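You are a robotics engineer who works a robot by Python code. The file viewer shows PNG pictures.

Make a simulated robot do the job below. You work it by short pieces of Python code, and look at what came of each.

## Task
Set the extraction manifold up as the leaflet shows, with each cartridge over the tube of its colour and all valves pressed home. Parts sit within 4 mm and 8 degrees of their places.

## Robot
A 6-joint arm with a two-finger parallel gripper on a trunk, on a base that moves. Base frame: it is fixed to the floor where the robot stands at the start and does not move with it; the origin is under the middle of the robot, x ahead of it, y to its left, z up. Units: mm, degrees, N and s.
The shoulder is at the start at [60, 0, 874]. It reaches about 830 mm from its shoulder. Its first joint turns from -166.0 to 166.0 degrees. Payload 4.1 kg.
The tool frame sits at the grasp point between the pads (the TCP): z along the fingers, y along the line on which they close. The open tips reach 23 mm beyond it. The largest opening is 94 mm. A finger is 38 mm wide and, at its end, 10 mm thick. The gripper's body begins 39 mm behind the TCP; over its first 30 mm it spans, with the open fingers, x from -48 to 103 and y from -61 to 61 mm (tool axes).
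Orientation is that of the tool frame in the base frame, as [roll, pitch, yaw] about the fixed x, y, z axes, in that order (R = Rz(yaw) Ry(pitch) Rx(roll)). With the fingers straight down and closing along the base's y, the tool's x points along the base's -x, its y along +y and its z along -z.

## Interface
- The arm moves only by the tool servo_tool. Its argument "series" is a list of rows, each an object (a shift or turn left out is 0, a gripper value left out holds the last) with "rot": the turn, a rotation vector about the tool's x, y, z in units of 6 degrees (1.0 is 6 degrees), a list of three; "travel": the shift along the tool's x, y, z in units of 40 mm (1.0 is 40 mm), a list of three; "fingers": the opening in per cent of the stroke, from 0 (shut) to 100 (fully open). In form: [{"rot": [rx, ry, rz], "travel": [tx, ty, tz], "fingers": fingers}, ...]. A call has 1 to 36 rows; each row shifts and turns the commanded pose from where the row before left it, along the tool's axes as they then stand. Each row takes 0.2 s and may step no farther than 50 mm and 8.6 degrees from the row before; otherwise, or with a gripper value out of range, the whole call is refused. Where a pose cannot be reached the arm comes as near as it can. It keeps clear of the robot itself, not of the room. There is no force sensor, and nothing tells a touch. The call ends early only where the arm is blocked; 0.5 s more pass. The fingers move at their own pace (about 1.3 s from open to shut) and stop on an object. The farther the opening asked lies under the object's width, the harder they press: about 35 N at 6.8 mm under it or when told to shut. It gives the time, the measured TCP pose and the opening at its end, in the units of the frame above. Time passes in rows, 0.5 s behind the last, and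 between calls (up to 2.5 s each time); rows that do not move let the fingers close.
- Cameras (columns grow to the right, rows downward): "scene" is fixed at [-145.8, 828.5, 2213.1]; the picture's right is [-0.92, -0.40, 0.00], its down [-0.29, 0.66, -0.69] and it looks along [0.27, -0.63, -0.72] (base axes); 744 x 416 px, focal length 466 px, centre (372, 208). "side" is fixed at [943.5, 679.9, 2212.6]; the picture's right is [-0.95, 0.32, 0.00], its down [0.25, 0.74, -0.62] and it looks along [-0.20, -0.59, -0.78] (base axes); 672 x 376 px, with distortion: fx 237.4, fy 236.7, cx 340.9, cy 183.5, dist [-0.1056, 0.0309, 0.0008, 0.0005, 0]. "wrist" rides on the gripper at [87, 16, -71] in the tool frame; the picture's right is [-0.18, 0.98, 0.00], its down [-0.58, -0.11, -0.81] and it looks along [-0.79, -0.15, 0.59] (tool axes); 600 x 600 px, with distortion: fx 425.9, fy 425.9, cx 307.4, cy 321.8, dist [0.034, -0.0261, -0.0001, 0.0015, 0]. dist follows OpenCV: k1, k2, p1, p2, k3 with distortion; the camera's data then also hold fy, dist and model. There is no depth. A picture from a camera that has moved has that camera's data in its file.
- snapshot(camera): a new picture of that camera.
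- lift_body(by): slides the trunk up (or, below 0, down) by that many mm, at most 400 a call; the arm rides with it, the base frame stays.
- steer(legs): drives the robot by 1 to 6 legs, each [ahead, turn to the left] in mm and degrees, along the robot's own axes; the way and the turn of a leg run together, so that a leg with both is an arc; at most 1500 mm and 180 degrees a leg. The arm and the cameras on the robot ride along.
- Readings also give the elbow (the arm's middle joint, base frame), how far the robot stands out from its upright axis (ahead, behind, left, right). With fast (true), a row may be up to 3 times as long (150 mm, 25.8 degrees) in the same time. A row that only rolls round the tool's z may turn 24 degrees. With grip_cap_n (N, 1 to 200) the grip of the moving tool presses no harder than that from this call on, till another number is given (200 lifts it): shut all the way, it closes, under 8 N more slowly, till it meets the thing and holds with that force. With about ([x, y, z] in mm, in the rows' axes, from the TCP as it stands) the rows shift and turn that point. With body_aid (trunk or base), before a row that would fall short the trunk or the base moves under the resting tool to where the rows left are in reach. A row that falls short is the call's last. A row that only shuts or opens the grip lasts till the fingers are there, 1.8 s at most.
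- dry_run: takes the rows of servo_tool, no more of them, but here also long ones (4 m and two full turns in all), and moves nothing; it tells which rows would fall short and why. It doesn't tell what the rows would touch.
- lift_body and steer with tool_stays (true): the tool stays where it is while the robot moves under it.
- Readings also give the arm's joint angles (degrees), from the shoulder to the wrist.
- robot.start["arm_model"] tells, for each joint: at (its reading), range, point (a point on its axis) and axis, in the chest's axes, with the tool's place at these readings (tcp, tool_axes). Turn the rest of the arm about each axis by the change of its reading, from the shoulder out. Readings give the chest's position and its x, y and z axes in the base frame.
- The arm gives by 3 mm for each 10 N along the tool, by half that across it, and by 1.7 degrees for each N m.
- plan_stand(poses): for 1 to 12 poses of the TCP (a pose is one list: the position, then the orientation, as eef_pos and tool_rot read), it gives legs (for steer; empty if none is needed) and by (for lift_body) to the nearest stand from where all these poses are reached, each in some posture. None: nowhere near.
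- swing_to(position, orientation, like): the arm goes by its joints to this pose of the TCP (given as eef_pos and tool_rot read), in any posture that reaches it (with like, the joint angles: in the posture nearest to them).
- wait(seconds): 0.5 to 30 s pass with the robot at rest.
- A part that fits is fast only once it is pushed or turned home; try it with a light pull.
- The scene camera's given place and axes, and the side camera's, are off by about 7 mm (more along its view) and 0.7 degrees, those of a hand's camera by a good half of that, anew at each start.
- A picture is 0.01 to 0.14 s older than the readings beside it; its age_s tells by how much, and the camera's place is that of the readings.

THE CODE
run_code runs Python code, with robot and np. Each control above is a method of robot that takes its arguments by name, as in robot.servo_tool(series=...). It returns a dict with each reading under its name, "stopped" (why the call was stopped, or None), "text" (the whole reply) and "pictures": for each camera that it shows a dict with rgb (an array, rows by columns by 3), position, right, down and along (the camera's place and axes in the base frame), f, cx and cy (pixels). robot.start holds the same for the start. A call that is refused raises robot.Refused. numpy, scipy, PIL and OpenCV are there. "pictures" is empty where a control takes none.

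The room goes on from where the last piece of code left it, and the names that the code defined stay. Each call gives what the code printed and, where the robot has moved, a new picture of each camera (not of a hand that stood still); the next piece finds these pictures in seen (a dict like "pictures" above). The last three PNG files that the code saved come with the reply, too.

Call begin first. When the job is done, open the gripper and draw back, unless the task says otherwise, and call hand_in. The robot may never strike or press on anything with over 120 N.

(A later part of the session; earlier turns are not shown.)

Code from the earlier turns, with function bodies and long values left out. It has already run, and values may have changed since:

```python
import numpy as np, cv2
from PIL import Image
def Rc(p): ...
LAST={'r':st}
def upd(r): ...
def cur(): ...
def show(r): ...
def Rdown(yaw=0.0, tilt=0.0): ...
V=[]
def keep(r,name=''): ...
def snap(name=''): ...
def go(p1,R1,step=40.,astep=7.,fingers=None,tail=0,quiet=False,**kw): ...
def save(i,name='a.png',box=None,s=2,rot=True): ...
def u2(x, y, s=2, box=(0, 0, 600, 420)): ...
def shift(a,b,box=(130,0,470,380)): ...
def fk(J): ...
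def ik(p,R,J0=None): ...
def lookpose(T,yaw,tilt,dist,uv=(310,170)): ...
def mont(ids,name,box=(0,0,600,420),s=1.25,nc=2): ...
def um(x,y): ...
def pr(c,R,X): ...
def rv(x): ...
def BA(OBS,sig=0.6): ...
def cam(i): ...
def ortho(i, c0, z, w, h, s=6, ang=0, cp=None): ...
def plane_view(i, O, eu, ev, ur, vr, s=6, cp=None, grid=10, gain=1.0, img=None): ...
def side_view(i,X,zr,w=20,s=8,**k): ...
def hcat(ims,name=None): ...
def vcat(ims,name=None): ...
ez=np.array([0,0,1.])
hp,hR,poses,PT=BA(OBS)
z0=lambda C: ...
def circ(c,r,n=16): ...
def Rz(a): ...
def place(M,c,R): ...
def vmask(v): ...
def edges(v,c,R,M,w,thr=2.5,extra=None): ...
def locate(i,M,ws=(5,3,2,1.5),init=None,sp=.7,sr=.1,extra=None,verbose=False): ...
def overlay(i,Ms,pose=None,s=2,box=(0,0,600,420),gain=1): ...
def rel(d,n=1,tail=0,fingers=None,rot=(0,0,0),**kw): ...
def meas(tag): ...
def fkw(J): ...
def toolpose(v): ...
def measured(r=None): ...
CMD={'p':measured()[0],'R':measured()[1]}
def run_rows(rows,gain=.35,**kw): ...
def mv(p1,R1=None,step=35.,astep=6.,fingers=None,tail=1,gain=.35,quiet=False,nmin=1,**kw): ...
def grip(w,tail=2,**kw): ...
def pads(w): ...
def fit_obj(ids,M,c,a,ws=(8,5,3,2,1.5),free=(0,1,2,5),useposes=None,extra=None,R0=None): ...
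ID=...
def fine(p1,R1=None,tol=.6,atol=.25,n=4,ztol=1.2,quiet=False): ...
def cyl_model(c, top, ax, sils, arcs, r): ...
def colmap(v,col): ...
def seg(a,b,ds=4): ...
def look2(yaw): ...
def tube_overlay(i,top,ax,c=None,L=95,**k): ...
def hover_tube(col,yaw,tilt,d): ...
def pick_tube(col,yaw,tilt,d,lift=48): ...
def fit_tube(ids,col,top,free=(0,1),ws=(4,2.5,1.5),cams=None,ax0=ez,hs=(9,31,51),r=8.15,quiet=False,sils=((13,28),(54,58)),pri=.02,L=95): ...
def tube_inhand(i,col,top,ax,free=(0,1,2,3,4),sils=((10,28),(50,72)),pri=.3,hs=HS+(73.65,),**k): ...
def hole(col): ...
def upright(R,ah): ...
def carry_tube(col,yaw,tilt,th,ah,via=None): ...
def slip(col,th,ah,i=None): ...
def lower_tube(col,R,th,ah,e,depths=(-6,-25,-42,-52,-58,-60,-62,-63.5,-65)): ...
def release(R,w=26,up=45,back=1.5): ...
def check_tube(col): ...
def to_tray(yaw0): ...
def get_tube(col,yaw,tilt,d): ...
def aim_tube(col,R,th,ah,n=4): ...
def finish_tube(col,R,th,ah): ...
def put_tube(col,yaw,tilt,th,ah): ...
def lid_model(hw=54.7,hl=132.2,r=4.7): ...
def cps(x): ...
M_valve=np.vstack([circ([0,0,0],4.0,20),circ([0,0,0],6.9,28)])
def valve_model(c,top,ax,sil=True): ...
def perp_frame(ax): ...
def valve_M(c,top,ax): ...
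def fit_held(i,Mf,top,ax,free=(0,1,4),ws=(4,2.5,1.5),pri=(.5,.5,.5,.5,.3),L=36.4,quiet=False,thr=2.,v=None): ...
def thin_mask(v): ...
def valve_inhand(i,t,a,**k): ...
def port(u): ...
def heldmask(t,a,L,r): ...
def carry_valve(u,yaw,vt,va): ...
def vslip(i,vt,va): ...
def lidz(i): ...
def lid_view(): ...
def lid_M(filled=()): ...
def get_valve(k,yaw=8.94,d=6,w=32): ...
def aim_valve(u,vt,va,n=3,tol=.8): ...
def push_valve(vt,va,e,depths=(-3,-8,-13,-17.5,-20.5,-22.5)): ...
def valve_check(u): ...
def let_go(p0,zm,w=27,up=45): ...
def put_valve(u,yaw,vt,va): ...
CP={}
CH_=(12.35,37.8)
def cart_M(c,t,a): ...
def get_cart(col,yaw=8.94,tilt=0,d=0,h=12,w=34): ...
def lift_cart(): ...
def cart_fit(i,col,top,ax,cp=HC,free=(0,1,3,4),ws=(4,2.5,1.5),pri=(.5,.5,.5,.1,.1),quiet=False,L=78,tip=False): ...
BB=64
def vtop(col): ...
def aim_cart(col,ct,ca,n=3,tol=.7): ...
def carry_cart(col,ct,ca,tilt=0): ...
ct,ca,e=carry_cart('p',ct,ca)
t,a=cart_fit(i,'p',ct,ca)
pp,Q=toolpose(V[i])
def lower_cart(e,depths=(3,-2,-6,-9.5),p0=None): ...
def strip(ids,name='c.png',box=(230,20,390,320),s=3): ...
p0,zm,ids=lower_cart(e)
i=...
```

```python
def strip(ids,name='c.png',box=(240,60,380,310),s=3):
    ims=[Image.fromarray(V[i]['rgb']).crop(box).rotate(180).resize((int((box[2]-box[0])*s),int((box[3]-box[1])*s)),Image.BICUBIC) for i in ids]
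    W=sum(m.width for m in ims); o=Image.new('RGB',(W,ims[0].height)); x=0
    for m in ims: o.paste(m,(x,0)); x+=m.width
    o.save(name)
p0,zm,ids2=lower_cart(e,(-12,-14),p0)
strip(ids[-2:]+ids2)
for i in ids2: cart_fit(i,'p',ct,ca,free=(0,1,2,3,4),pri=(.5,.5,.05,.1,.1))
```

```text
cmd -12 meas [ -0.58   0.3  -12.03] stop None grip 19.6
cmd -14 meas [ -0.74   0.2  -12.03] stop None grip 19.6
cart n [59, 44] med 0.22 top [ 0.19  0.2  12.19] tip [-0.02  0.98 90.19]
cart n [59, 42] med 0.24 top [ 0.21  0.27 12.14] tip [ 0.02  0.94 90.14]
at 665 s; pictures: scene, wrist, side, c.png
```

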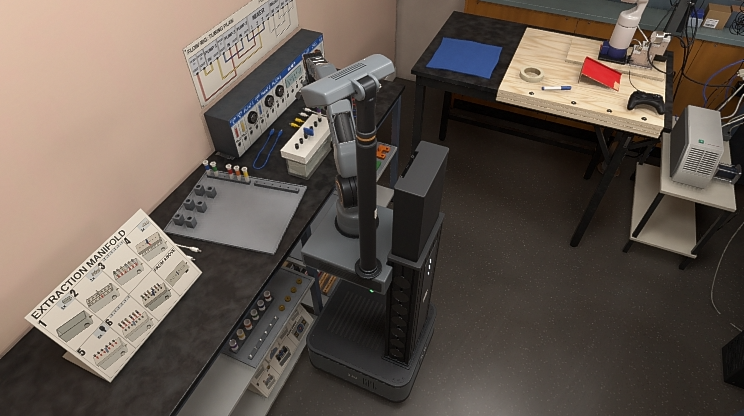

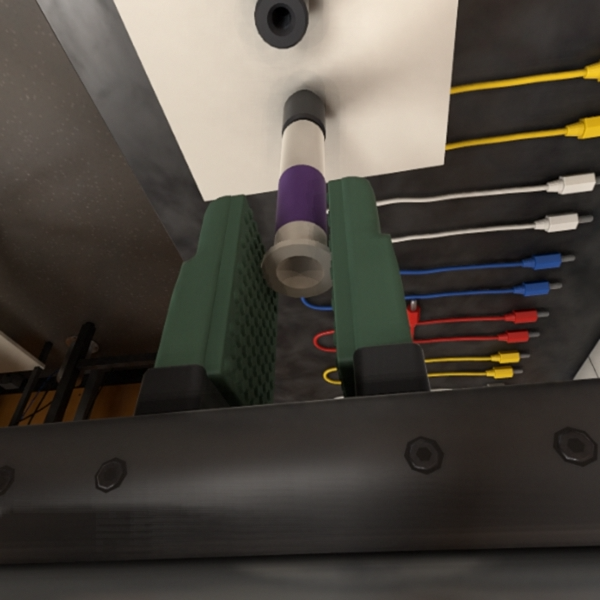

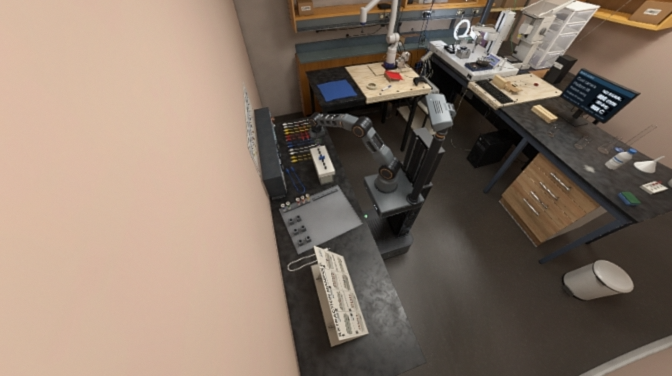

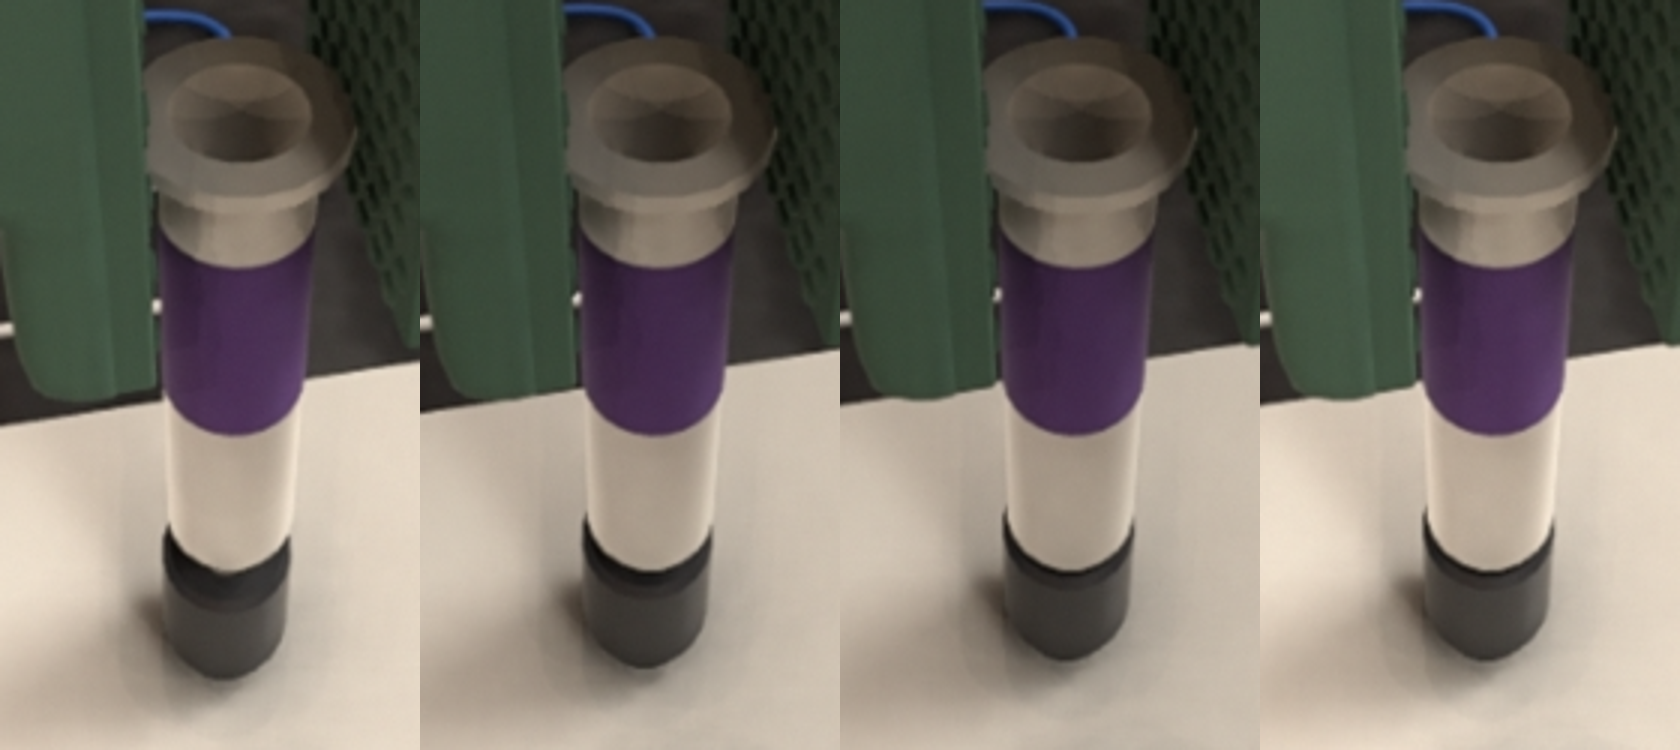

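```python
mv(p0+[0,0,-17],step=3,tail=2,gain=0,quiet=True); i=snap('push'); m=measured()[0]-p0; print(m)
cart_fit(i,'p',ct,ca,free=(0,1,2,3,4),pri=(.5,.5,.05,.1,.1))
mv(p0+[0,0,-12.3],step=4,tail=3,gain=0,quiet=True); j=snap('unload'); print(measured()[0]-p0)
cart_fit(j,'p',ct,ca,free=(0,1,2,3,4),pri=(.5,.5,.05,.1,.1))
strip([ids2[-1],i,j])
```

```text
[ -0.51  -0.1  -12.03]
cart n [59, 43] med 0.22 top [ 0.17  0.24 12.17] tip [ 0.06  0.95 90.16]
[ -1.12   1.18 -11.29]
cart n [59, 42] med 0.22 top [ 0.14  0.18 12.24] tip [-0.19  1.   90.23]
at 667 s; pictures: scene, wrist, side, c.png
```

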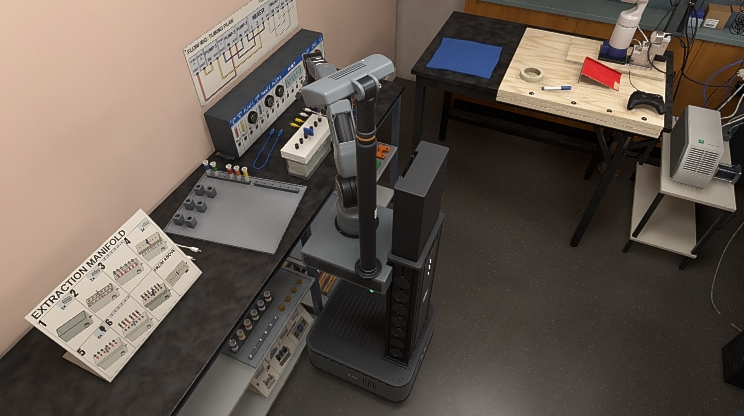

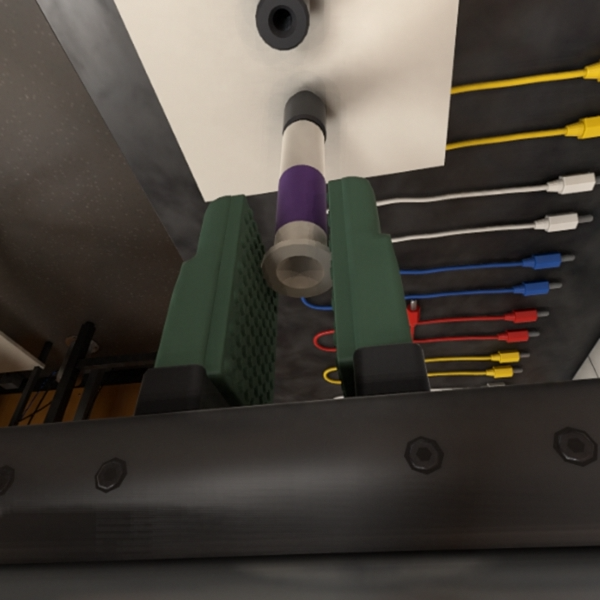

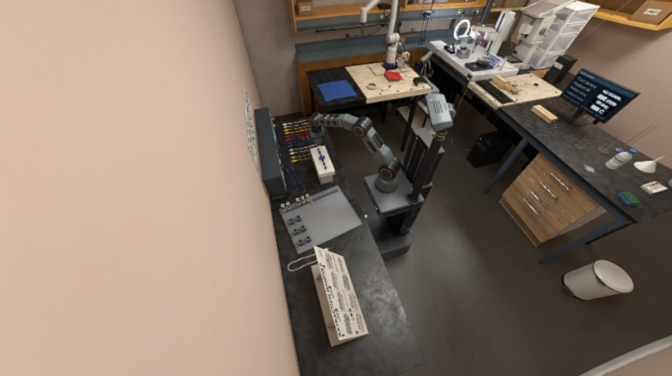

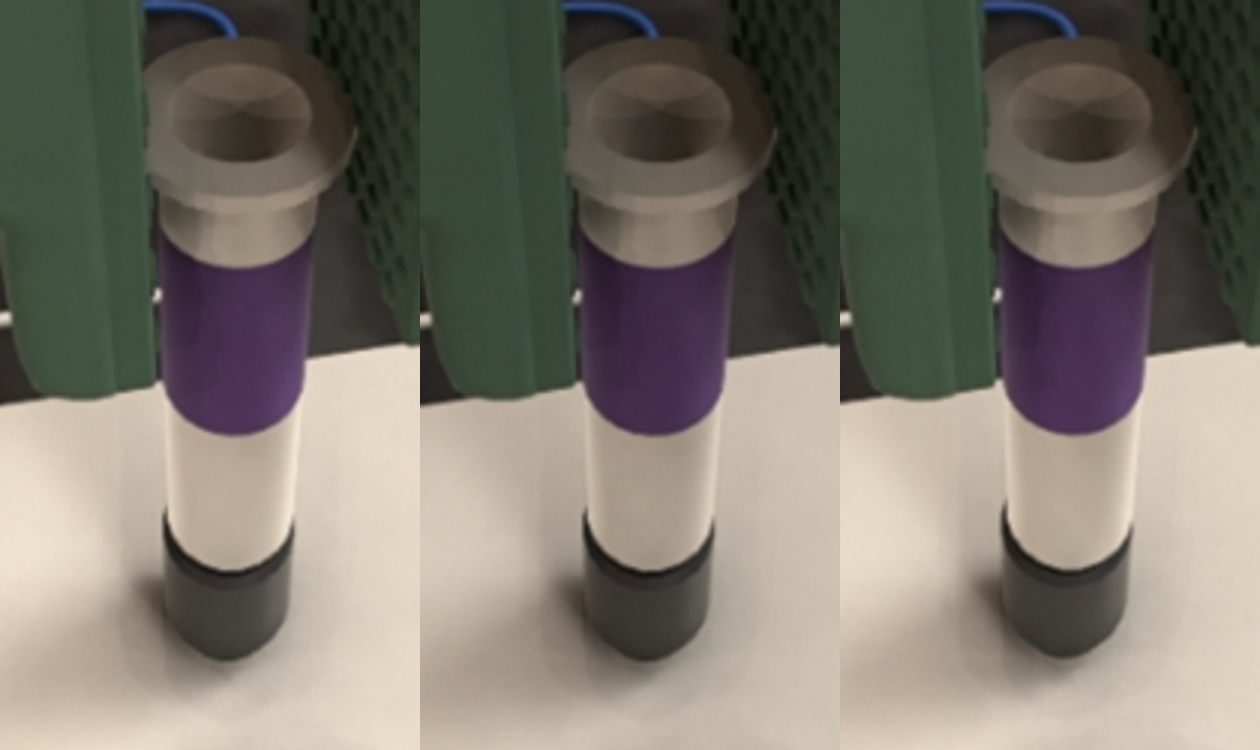

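```python
mv(p0+[0,0,-14],step=3,tail=2,gain=0,quiet=True); i=snap('push'); print(measured()[0]-p0)
grip(32); j=snap('open'); print(measured()[0]-p0)
mv(CMD['p']+[0,0,42],step=10,tail=2,quiet=True); k=snap('risen'); print(LAST['e'])
strip([i,j,k],box=(220,10,400,320),s=2.6)
pp,Q=toolpose(V[k]); top=vtop('p')+[0,0,66]
overlay(k,[cart_M(cam(k)[0],top,ez),place(M_valve,vtop('p'),np.eye(3))],s=4,box=(210,0,400,250),gain=1.2).save('b.png')
```

```text
[ -0.88   0.86 -11.15]
grip 31.6 t 668.6 e [-0.72  0.74  0.8 ]
[ -0.72   0.74 -13.2 ]
[-1.06  0.56  0.11]
at 670 s; pictures: scene, wrist, side, c.png, b.png
```

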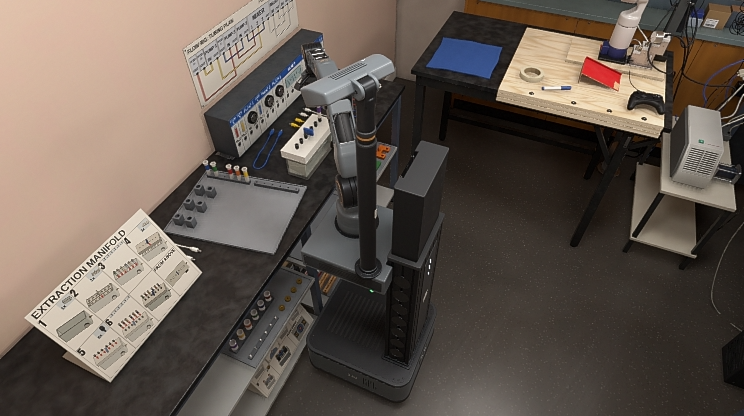

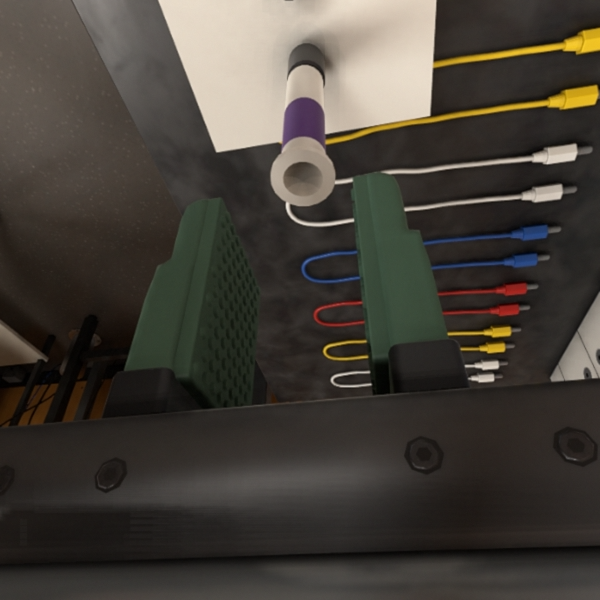

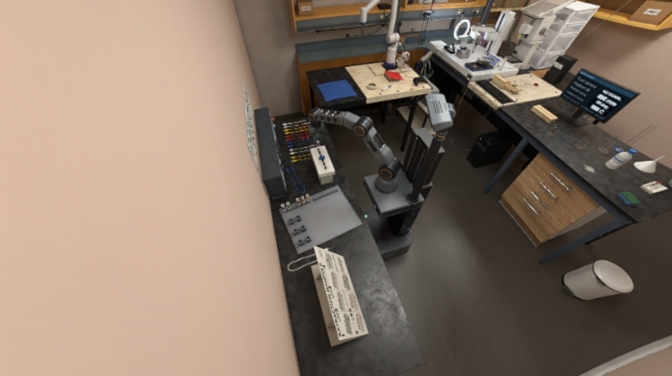

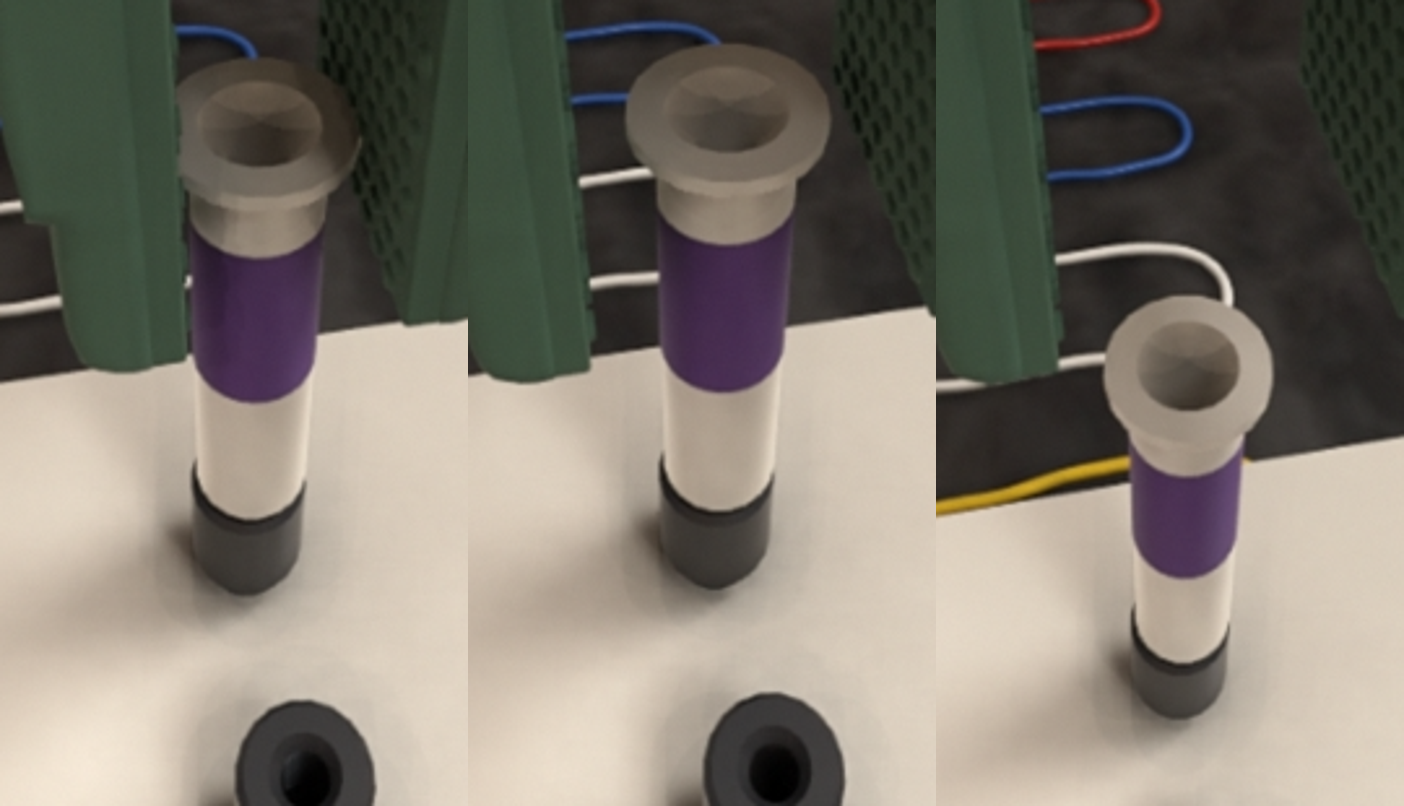

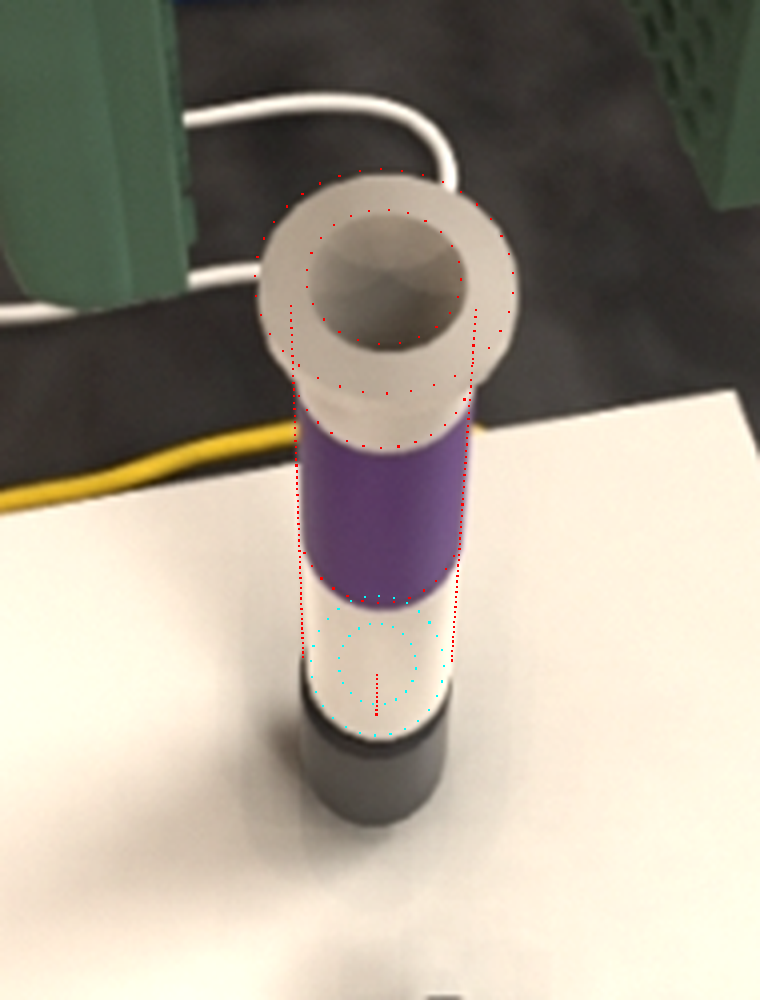

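```python
def go_tray():
    mv(np.r_[CMD['p'][:2]+[5,10],1155],step=15,tail=0,quiet=True,gain=0)
    mv([790,-290,1150],Rdown(5,0),step=25,astep=7,tail=0,quiet=True,gain=0)
go_tray()
i,ct,ca=get_cart('o',yaw=8.94)
```

```text
fine 1 t 677.7 err [-1.   -0.02 -0.48] aerr [-0.18  0.04 -0.24]
fit n 26 med 0.35 c [ 898.06 -229.28  944.4 ] rot [0. 0. 0.]
fine 3 t 680.3 err [ 0.24 -1.29 -0.54] aerr [-0.2  0.1 -0.3]
fit n 19 med 0.2 c [ 897.34 -230.13  944.4 ] rot [0. 0. 0.]
grip 19.7 t 682.3 e [ 0.31 -0.73 -0.54]
exp [ 0.39  0.86 11.69] [ 0.19  1.2  89.69]
cart n [54, 46] med 0.36 top [ 0.66  0.27 11.69] tip [ 0.4   1.76 89.67]
at 684 s; pictures: scene, wrist, side, b.png, c.png
```

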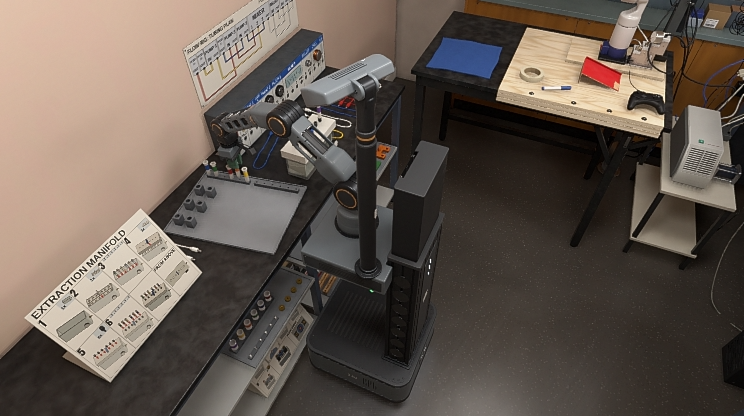

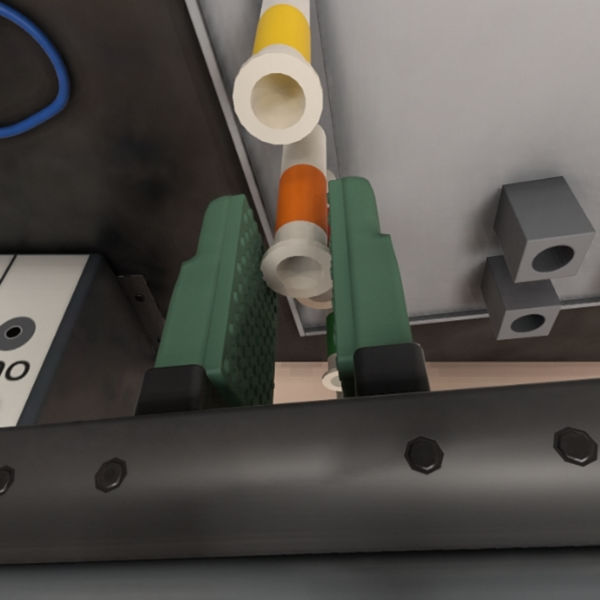

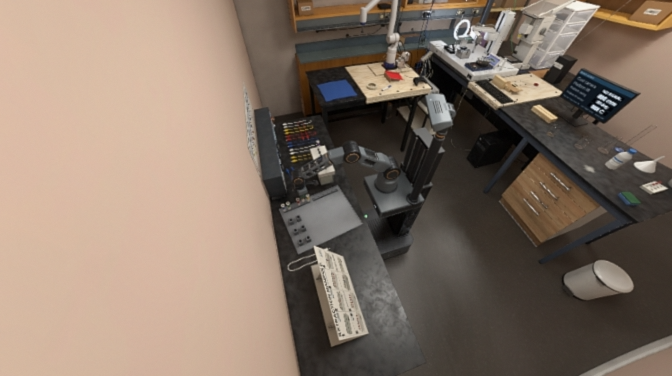

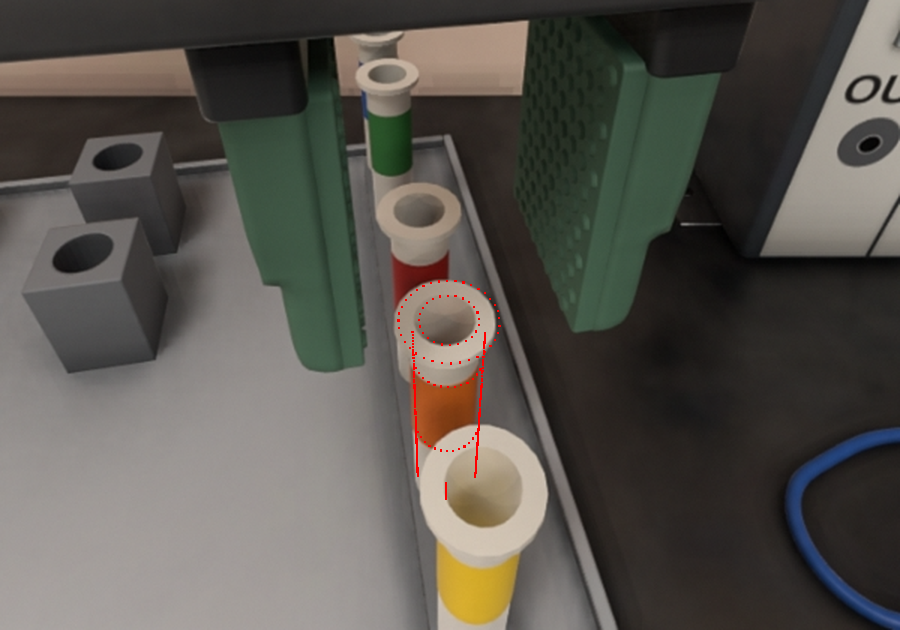

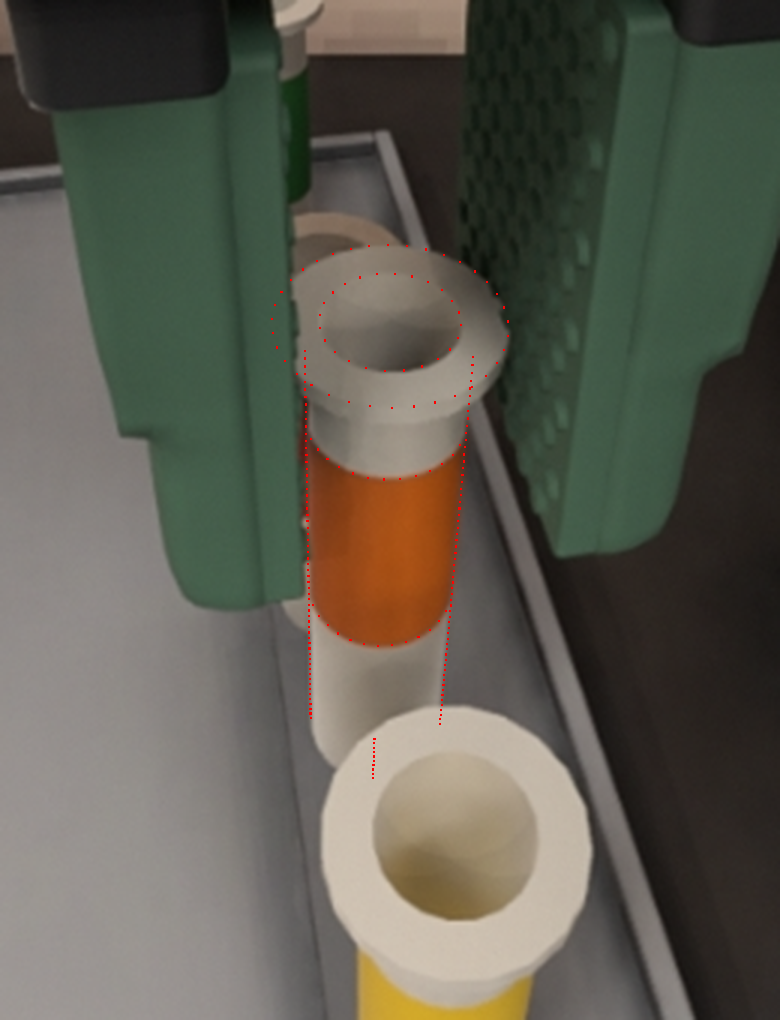

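```python
lift_cart(); mv([850,-290,1150],Rdown(-30,0),step=22,astep=5,tail=3,quiet=True)
i=snap('carry'); ct,ca=cart_fit(i,'o',ct,ca,tip=True)
overlay(i,[cart_M(hp,ct,ca)],ID,s=3,box=(170,40,430,380)).save('c.png')
ct,ca,e=carry_cart('o',ct,ca,0)
```

```text
cart n [67, 46] med 0.25 top [ 0.73  0.25 11.69] tip [ 0.41  1.74 89.67]
fine 0 t 693.2 err [ 0.23  0.35 -0.1 ] aerr [ 0.08 -0.15  0.16]
cart n [60, 44] med 0.23 top [ 0.63  0.23 11.69] tip [ 0.54  1.85 89.67]
aim [ 0.02  0.9  10.86] by readings [ 0.58  0.61 10.9 ] axis [-0. -0.  1.]
aim [-0.77 -0.03 11.2 ] by readings [-0.46  0.11 11.2 ] axis [-0. -0.  1.]
at 694 s; pictures: scene, wrist, side, c.png, a.png
```

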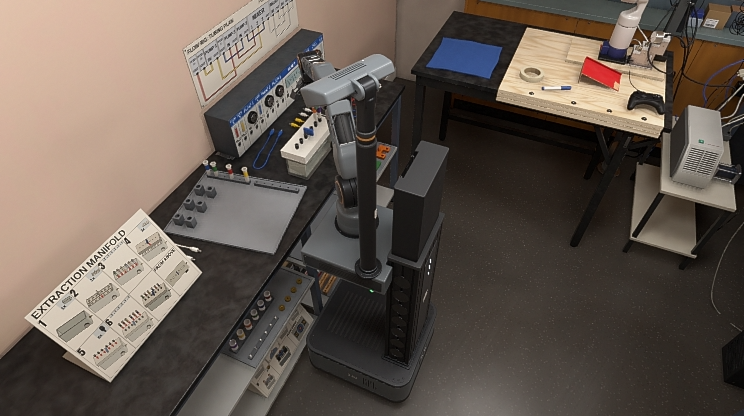

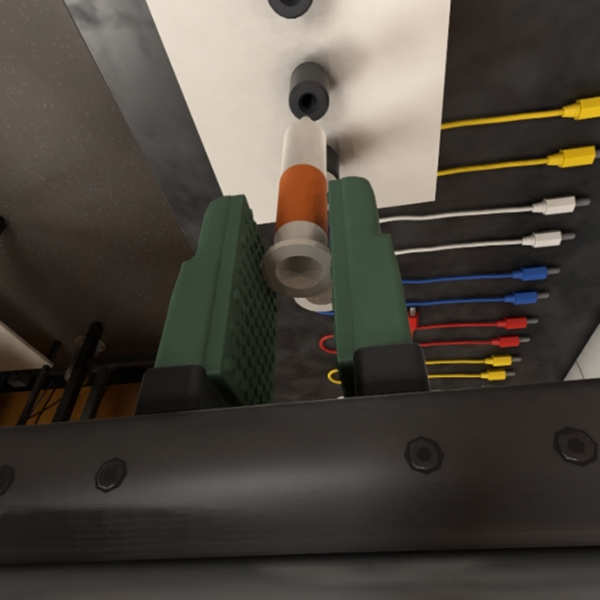

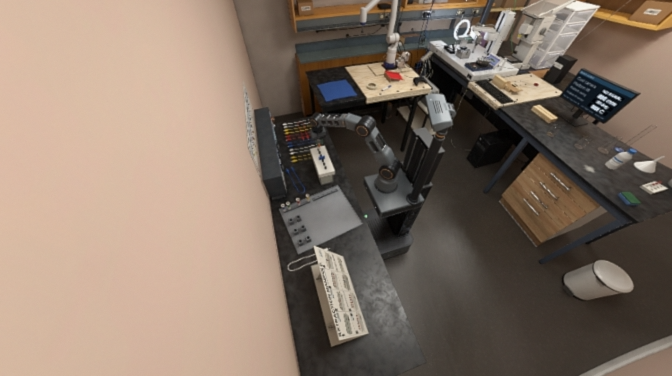

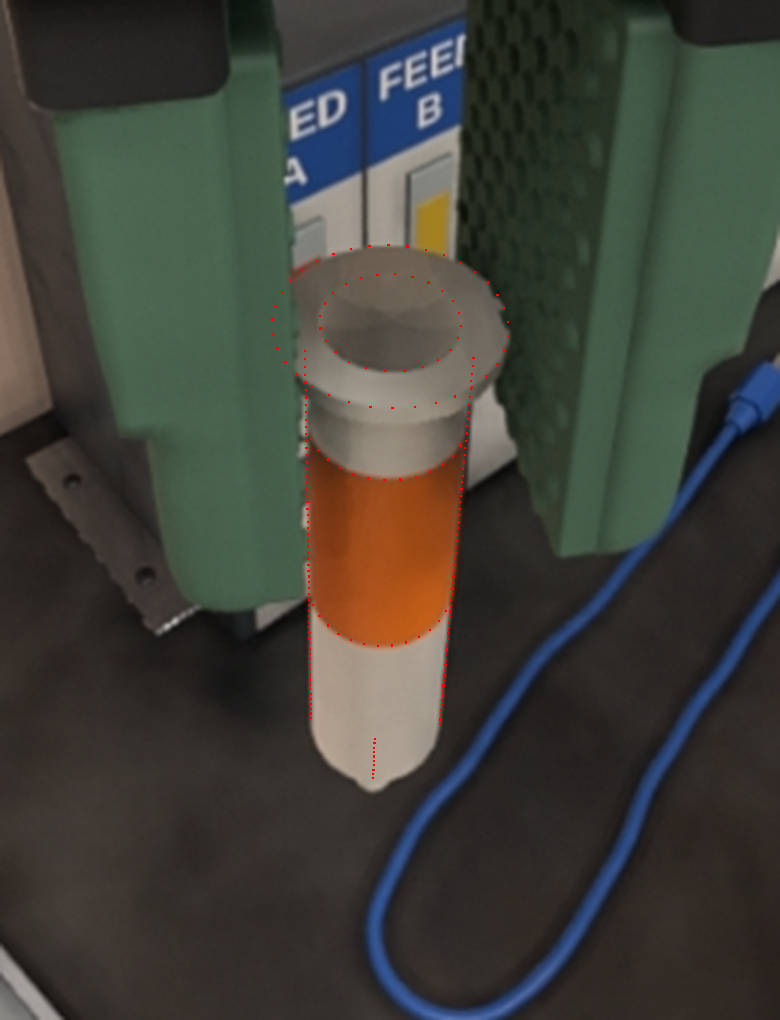

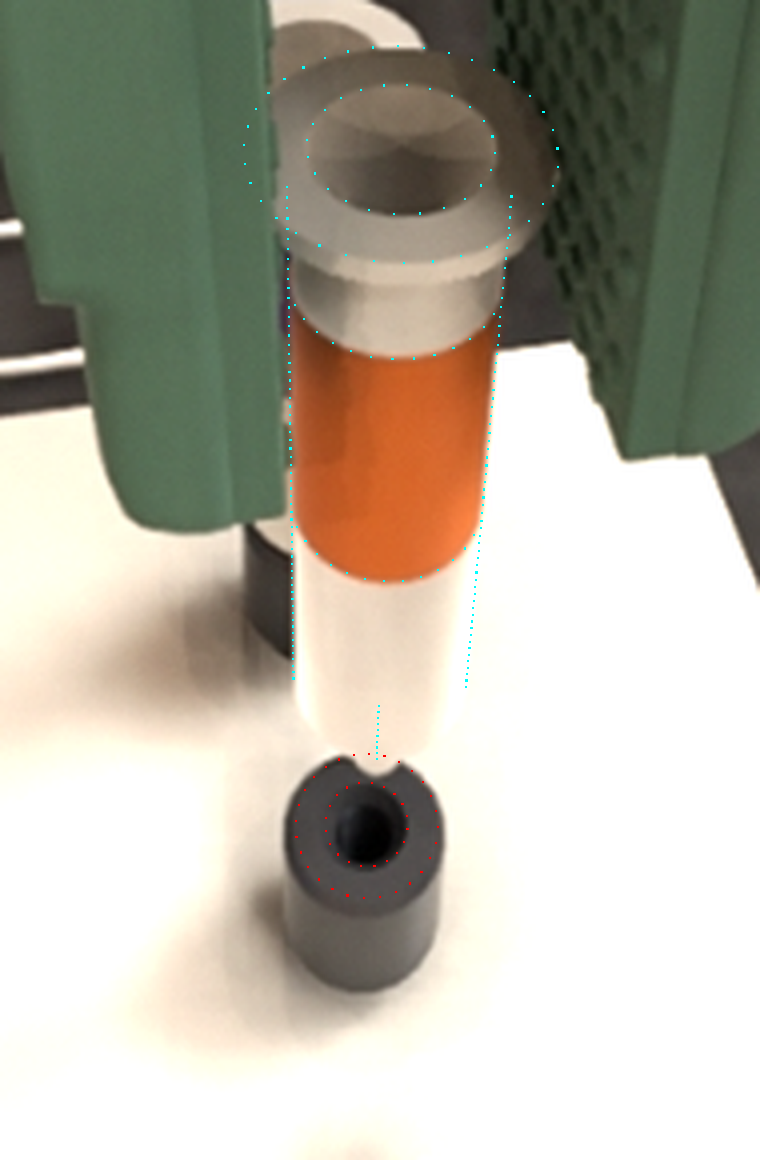

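```python
p0,zm,ids=lower_cart(e,(3,-2,-7,-11,-14))
if zm<-10.5:
    mv(p0+[0,0,-17],step=3,tail=2,gain=0,quiet=True); i=snap('push'); ids.append(i); print(measured()[0]-p0)
strip(ids[-4:])
for i in ids[-3:]: cart_fit(i,'o',ct,ca,free=(0,1,2,3,4),pri=(.5,.5,.05,.1,.1))
```

```text
cmd 3 meas [-0.92 -0.24  2.69] stop None grip 19.7
cmd -2 meas [-1.55 -0.16 -2.03] stop None grip 19.7
cmd -7 meas [-0.53 -0.24 -7.28] stop None grip 19.7
cmd -11 meas [  0.06  -0.38 -10.53] stop None grip 19.7
cmd -14 meas [ -0.93  -1.07 -11.19] stop None grip 19.7
[ -0.46  -0.61 -11.19]
cart n [58, 45] med 0.29 top [ 0.55  0.18 11.82] tip [ 1.41  1.87 89.79]
cart n [60, 45] med 0.3 top [ 0.56  0.19 11.79] tip [ 1.39  1.85 89.77]
cart n [60, 45] med 0.33 top [ 0.58  0.18 11.77] tip [ 1.41  1.86 89.75]
at 699 s; pictures: scene, wrist, side, c.png
```

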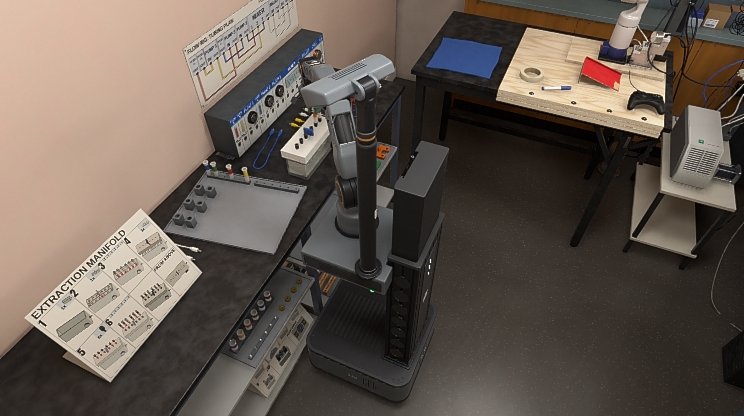

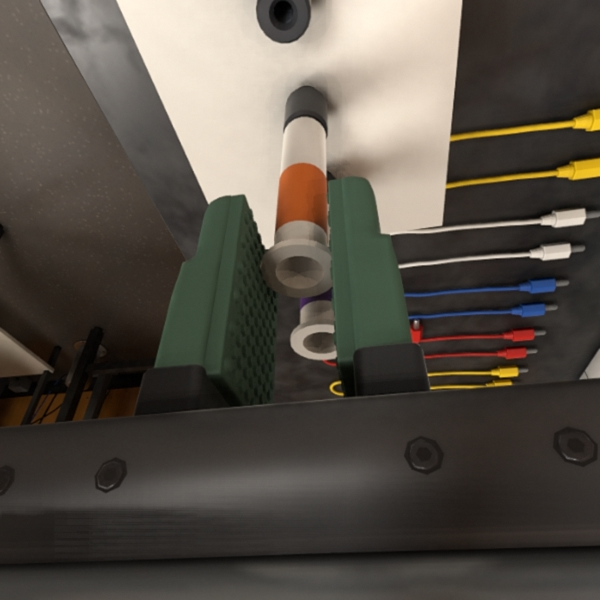

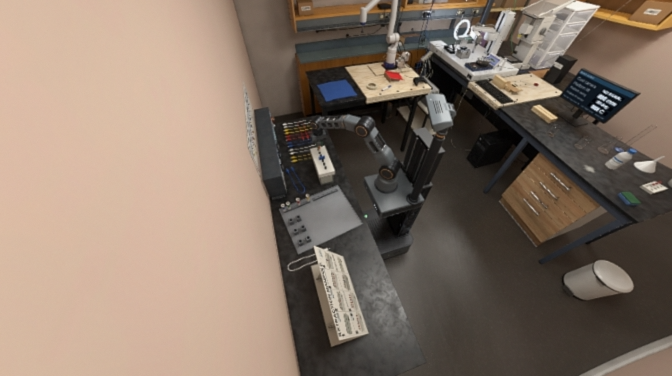

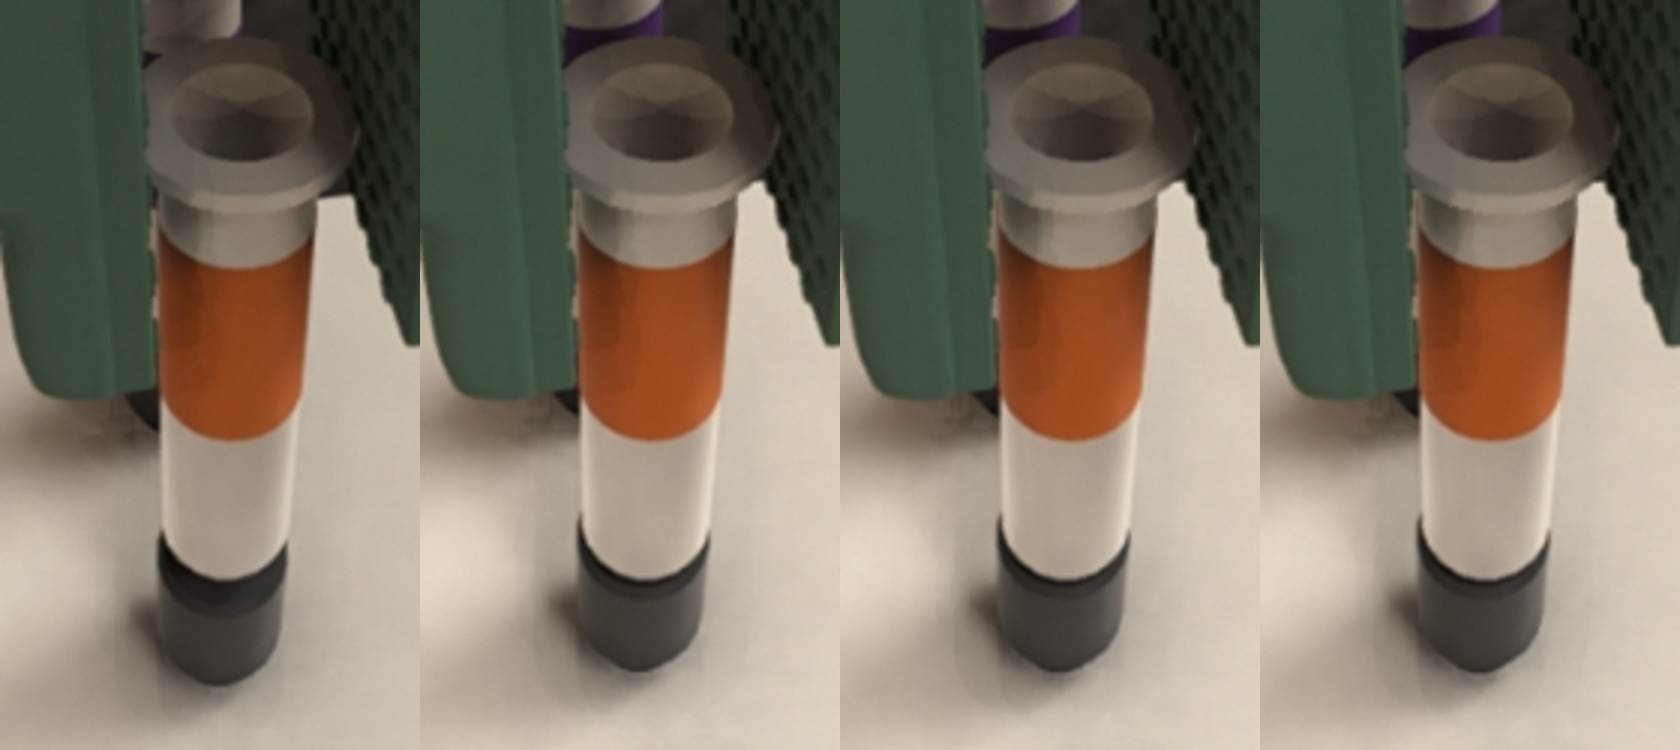

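```python
def release_cart(col,p0,back=np.zeros(3)):
    mv(p0+[0,0,-13.5],step=4,tail=3,gain=0,quiet=True); i=snap('push'); print(measured()[0]-p0)
    grip(32); j=snap('open'); print(measured()[0]-p0)
    mv(CMD['p']+[0,0,42]+back,step=10,tail=2,quiet=True); k=snap('risen'); print(LAST['e'])
    strip([i,j,k],box=(220,10,400,380),s=2.2)
    top=vtop(col)+[0,0,66]
    overlay(k,[cart_M(cam(k)[0],top,ez),place(M_valve,vtop(col),np.eye(3))],s=3,box=(190,0,420,330),gain=1.2).save('b.png')
release_cart('o',p0)
```

```text
[ -0.27   0.54 -11.65]
grip 31.7 t 701.4 e [-0.47  0.51 -5.95]
[ -0.47   0.51 -19.45]
[0.01 0.   0.91]
at 703 s; pictures: scene, wrist, side, c.png, b.png
```

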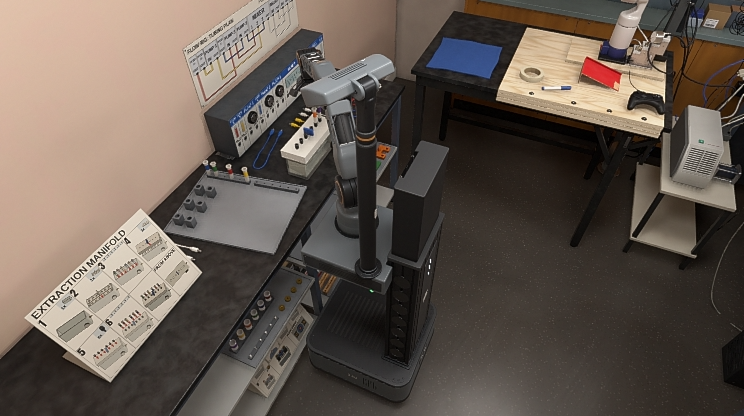

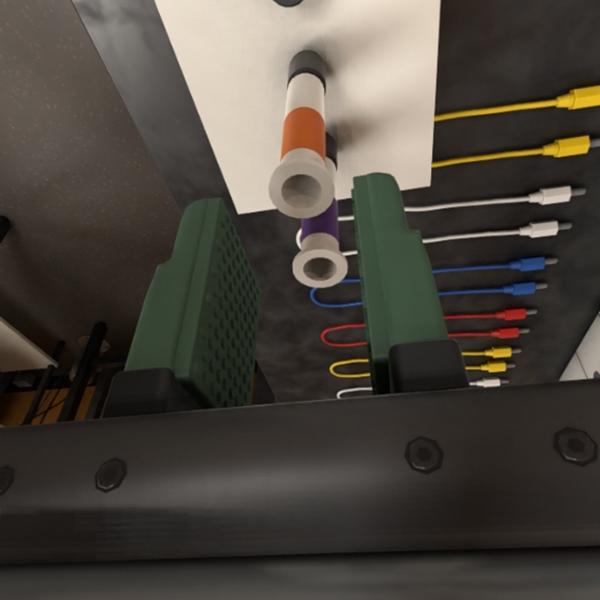

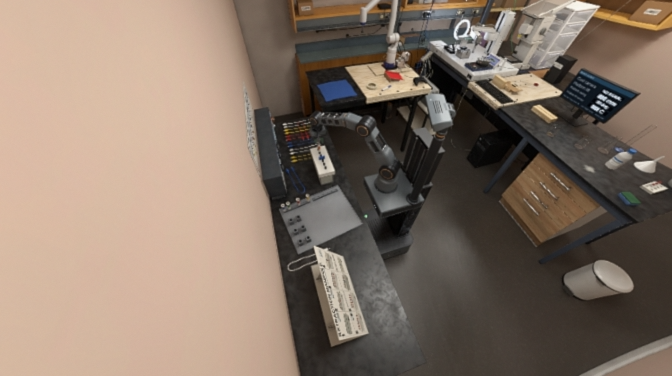

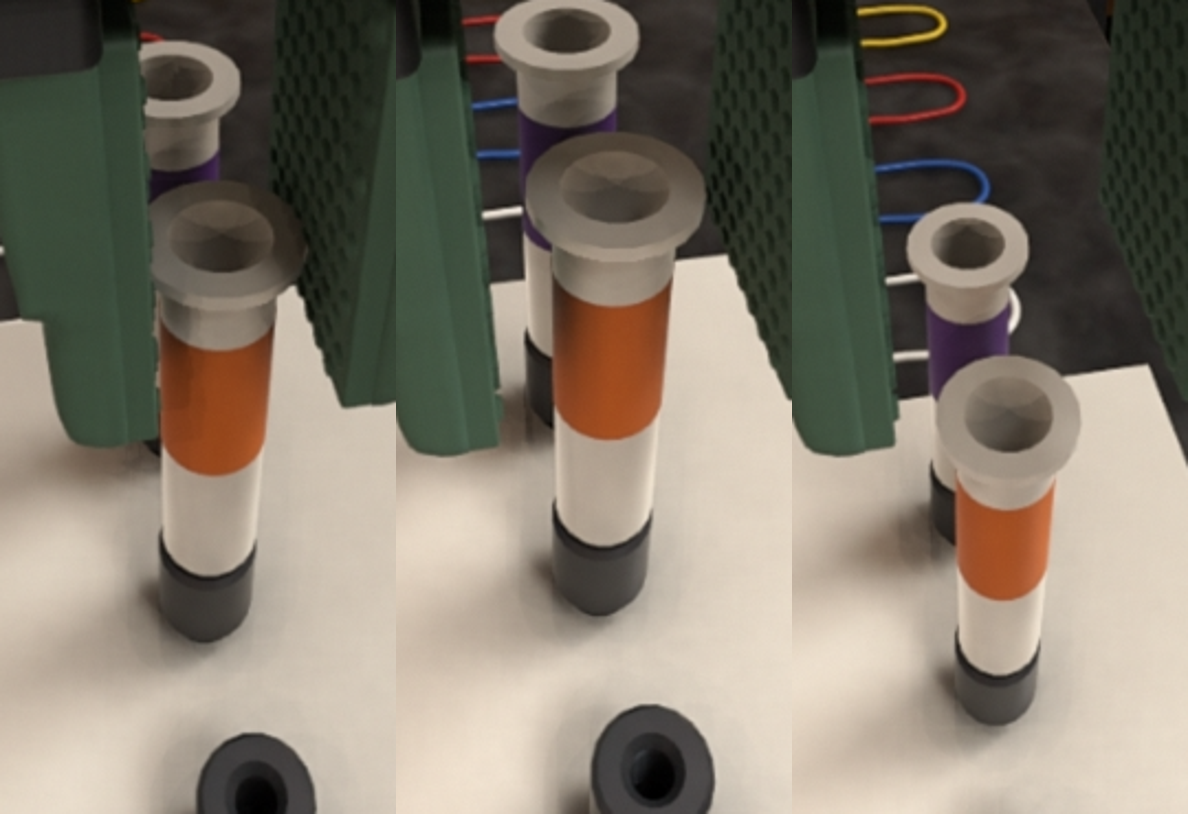

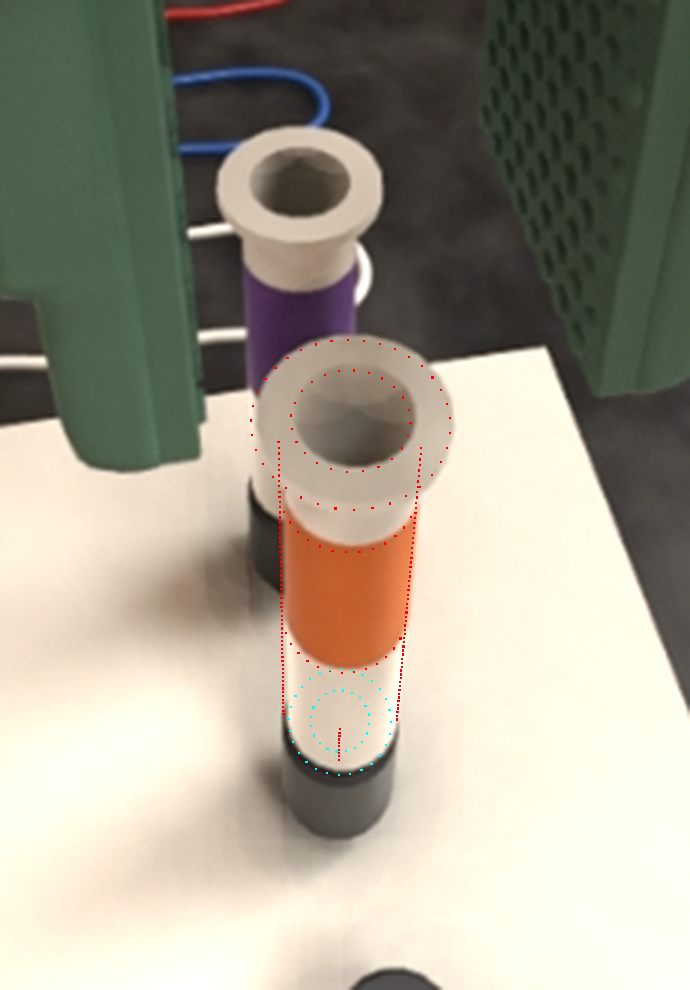

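```python
print(Rdown(8.94,18))
go_tray()
for col,tilt,d in [('b',18,4),('b',14,4),('b',10,4),('g',8,4),('g',4,2),('g',0,0)]:
    Rg=Rdown(8.94,tilt); p=CP[col]-d*look2(8.94)
    for off in ([-25,0,110],[0,0,42],[0,0,12],[-14,0,116]):
        try: print(col,tilt,off,ik(p+off,Rg))
        except Exception as ex: print(ex)
```

```text
[[-0.94 -0.16  0.31]
 [-0.15  0.99  0.05]
 [-0.31  0.   -0.95]]
b 18 [-25, 0, 110] (array([  4.8,  55. ,   0. ,  47.8,   5.2,  59.9, -16.8]), 0.0)
b 18 [0, 0, 42] (array([  4.6,  67.3,   0. ,  36.4,   5.2,  59. , -16.6]), 0.0)
b 18 [0, 0, 12] (array([  4.6,  69.4,   0. ,  37.5,   5.4,  55.8, -17. ]), 0.0)
b 18 [-14, 0, 116] (array([  4.7,  58.6,   0. ,  40. ,   5. ,  64. , -16.2]), 0.0)
b 14 [-25, 0, 110] (array([  4.5,  58.9,   0. ,  40. ,   3.8,  67.6, -15.6]), 0.0)
b 14 [0, 0, 42] (array([  4.3,  74.6,   0. ,  22. ,   3.7,  69.9, -15.2]), 0.0)
b 14 [0, 0, 12] (array([  4.3,  75.8,   0. ,  24.7,   3.8,  66. , -15.5]), 0.0)
b 14 [-14, 0, 116] (array([  4.4,  64.3,   0. ,  28.9,   3.6,  73.3, -15.1]), 0.0)
b 10 [-25, 0, 110] (array([  4.2,  64.7,   0. ,  28.7,   2.5,  76.9, -14.7]), 0.0)
b 10 [0, 0, 42] (array([  4. ,  79.2,   0. ,  12.8,   2.5,  76.9, -14.4]), 7.3)
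b 10 [0, 0, 12] (array([  4. ,  81.8,   0. ,  12.8,   2.5,  74.6, -14.5]), 6.2)
b 10 [-14, 0, 116] (array([  4.2,  72.6,   0. ,  12.8,   2.4,  84.1, -14.2]), 4.2)
g 8 [-25, 0, 110] (array([  4.9,  53.5,   0. ,  49.2,   2.2,  69.6, -15.6]), 0.0)
g 8 [0, 0, 42] (array([  4.7,  65.3,   0. ,  39.1,   2.2,  67.9, -15.4]), 0.0)
g 8 [0, 0, 12] (array([  4.7,  67.3,   0. ,  40.3,   2.2,  64.7, -15.5]), 0.0)
g 8 [-14, 0, 116] (array([  4.8,  57.1,   0. ,  41.8,   2.1,  73.5, -15.3]), 0.0)
g 4 [-25, 0, 110] (array([  4.6,  58.2,   0. ,  40.4,   1. ,  77.5, -14.8]), 0.0)
g 4 [0, 0, 42] (array([  4.3,  73. ,   0. ,  24.1,   1. ,  79. , -14.5]), 0.0)
g 4 [0, 0, 12] (array([  4.3,  74.3,   0. ,  26.8,   1. ,  75.1, -14.6]), 0.0)
g 4 [-14, 0, 116] (array([  4.5,  63.5,   0. ,  29.5,   1. ,  83.1, -14.6]), 0.0)
g 0 [-25, 0, 110] (array([  4.2,  65.3,   0. ,  27.1,  -0. ,  87.6, -14.3]), 0.0)
g 0 [0, 0, 42] (array([  4. ,  78.9,   0. ,  12.8,  -0. ,  86.8, -14.1]), 8.0)
g 0 [0, 0, 12] (array([  4. ,  81.5,   0. ,  12.8,  -0. ,  84.4, -14.1]), 6.8)
g 0 [-14, 0, 116] (array([  4.1,  72.4,   0. ,  12.8,  -0. ,  93.9, -14.2]), 5.1)
at 707 s; pictures: scene, wrist, side
```

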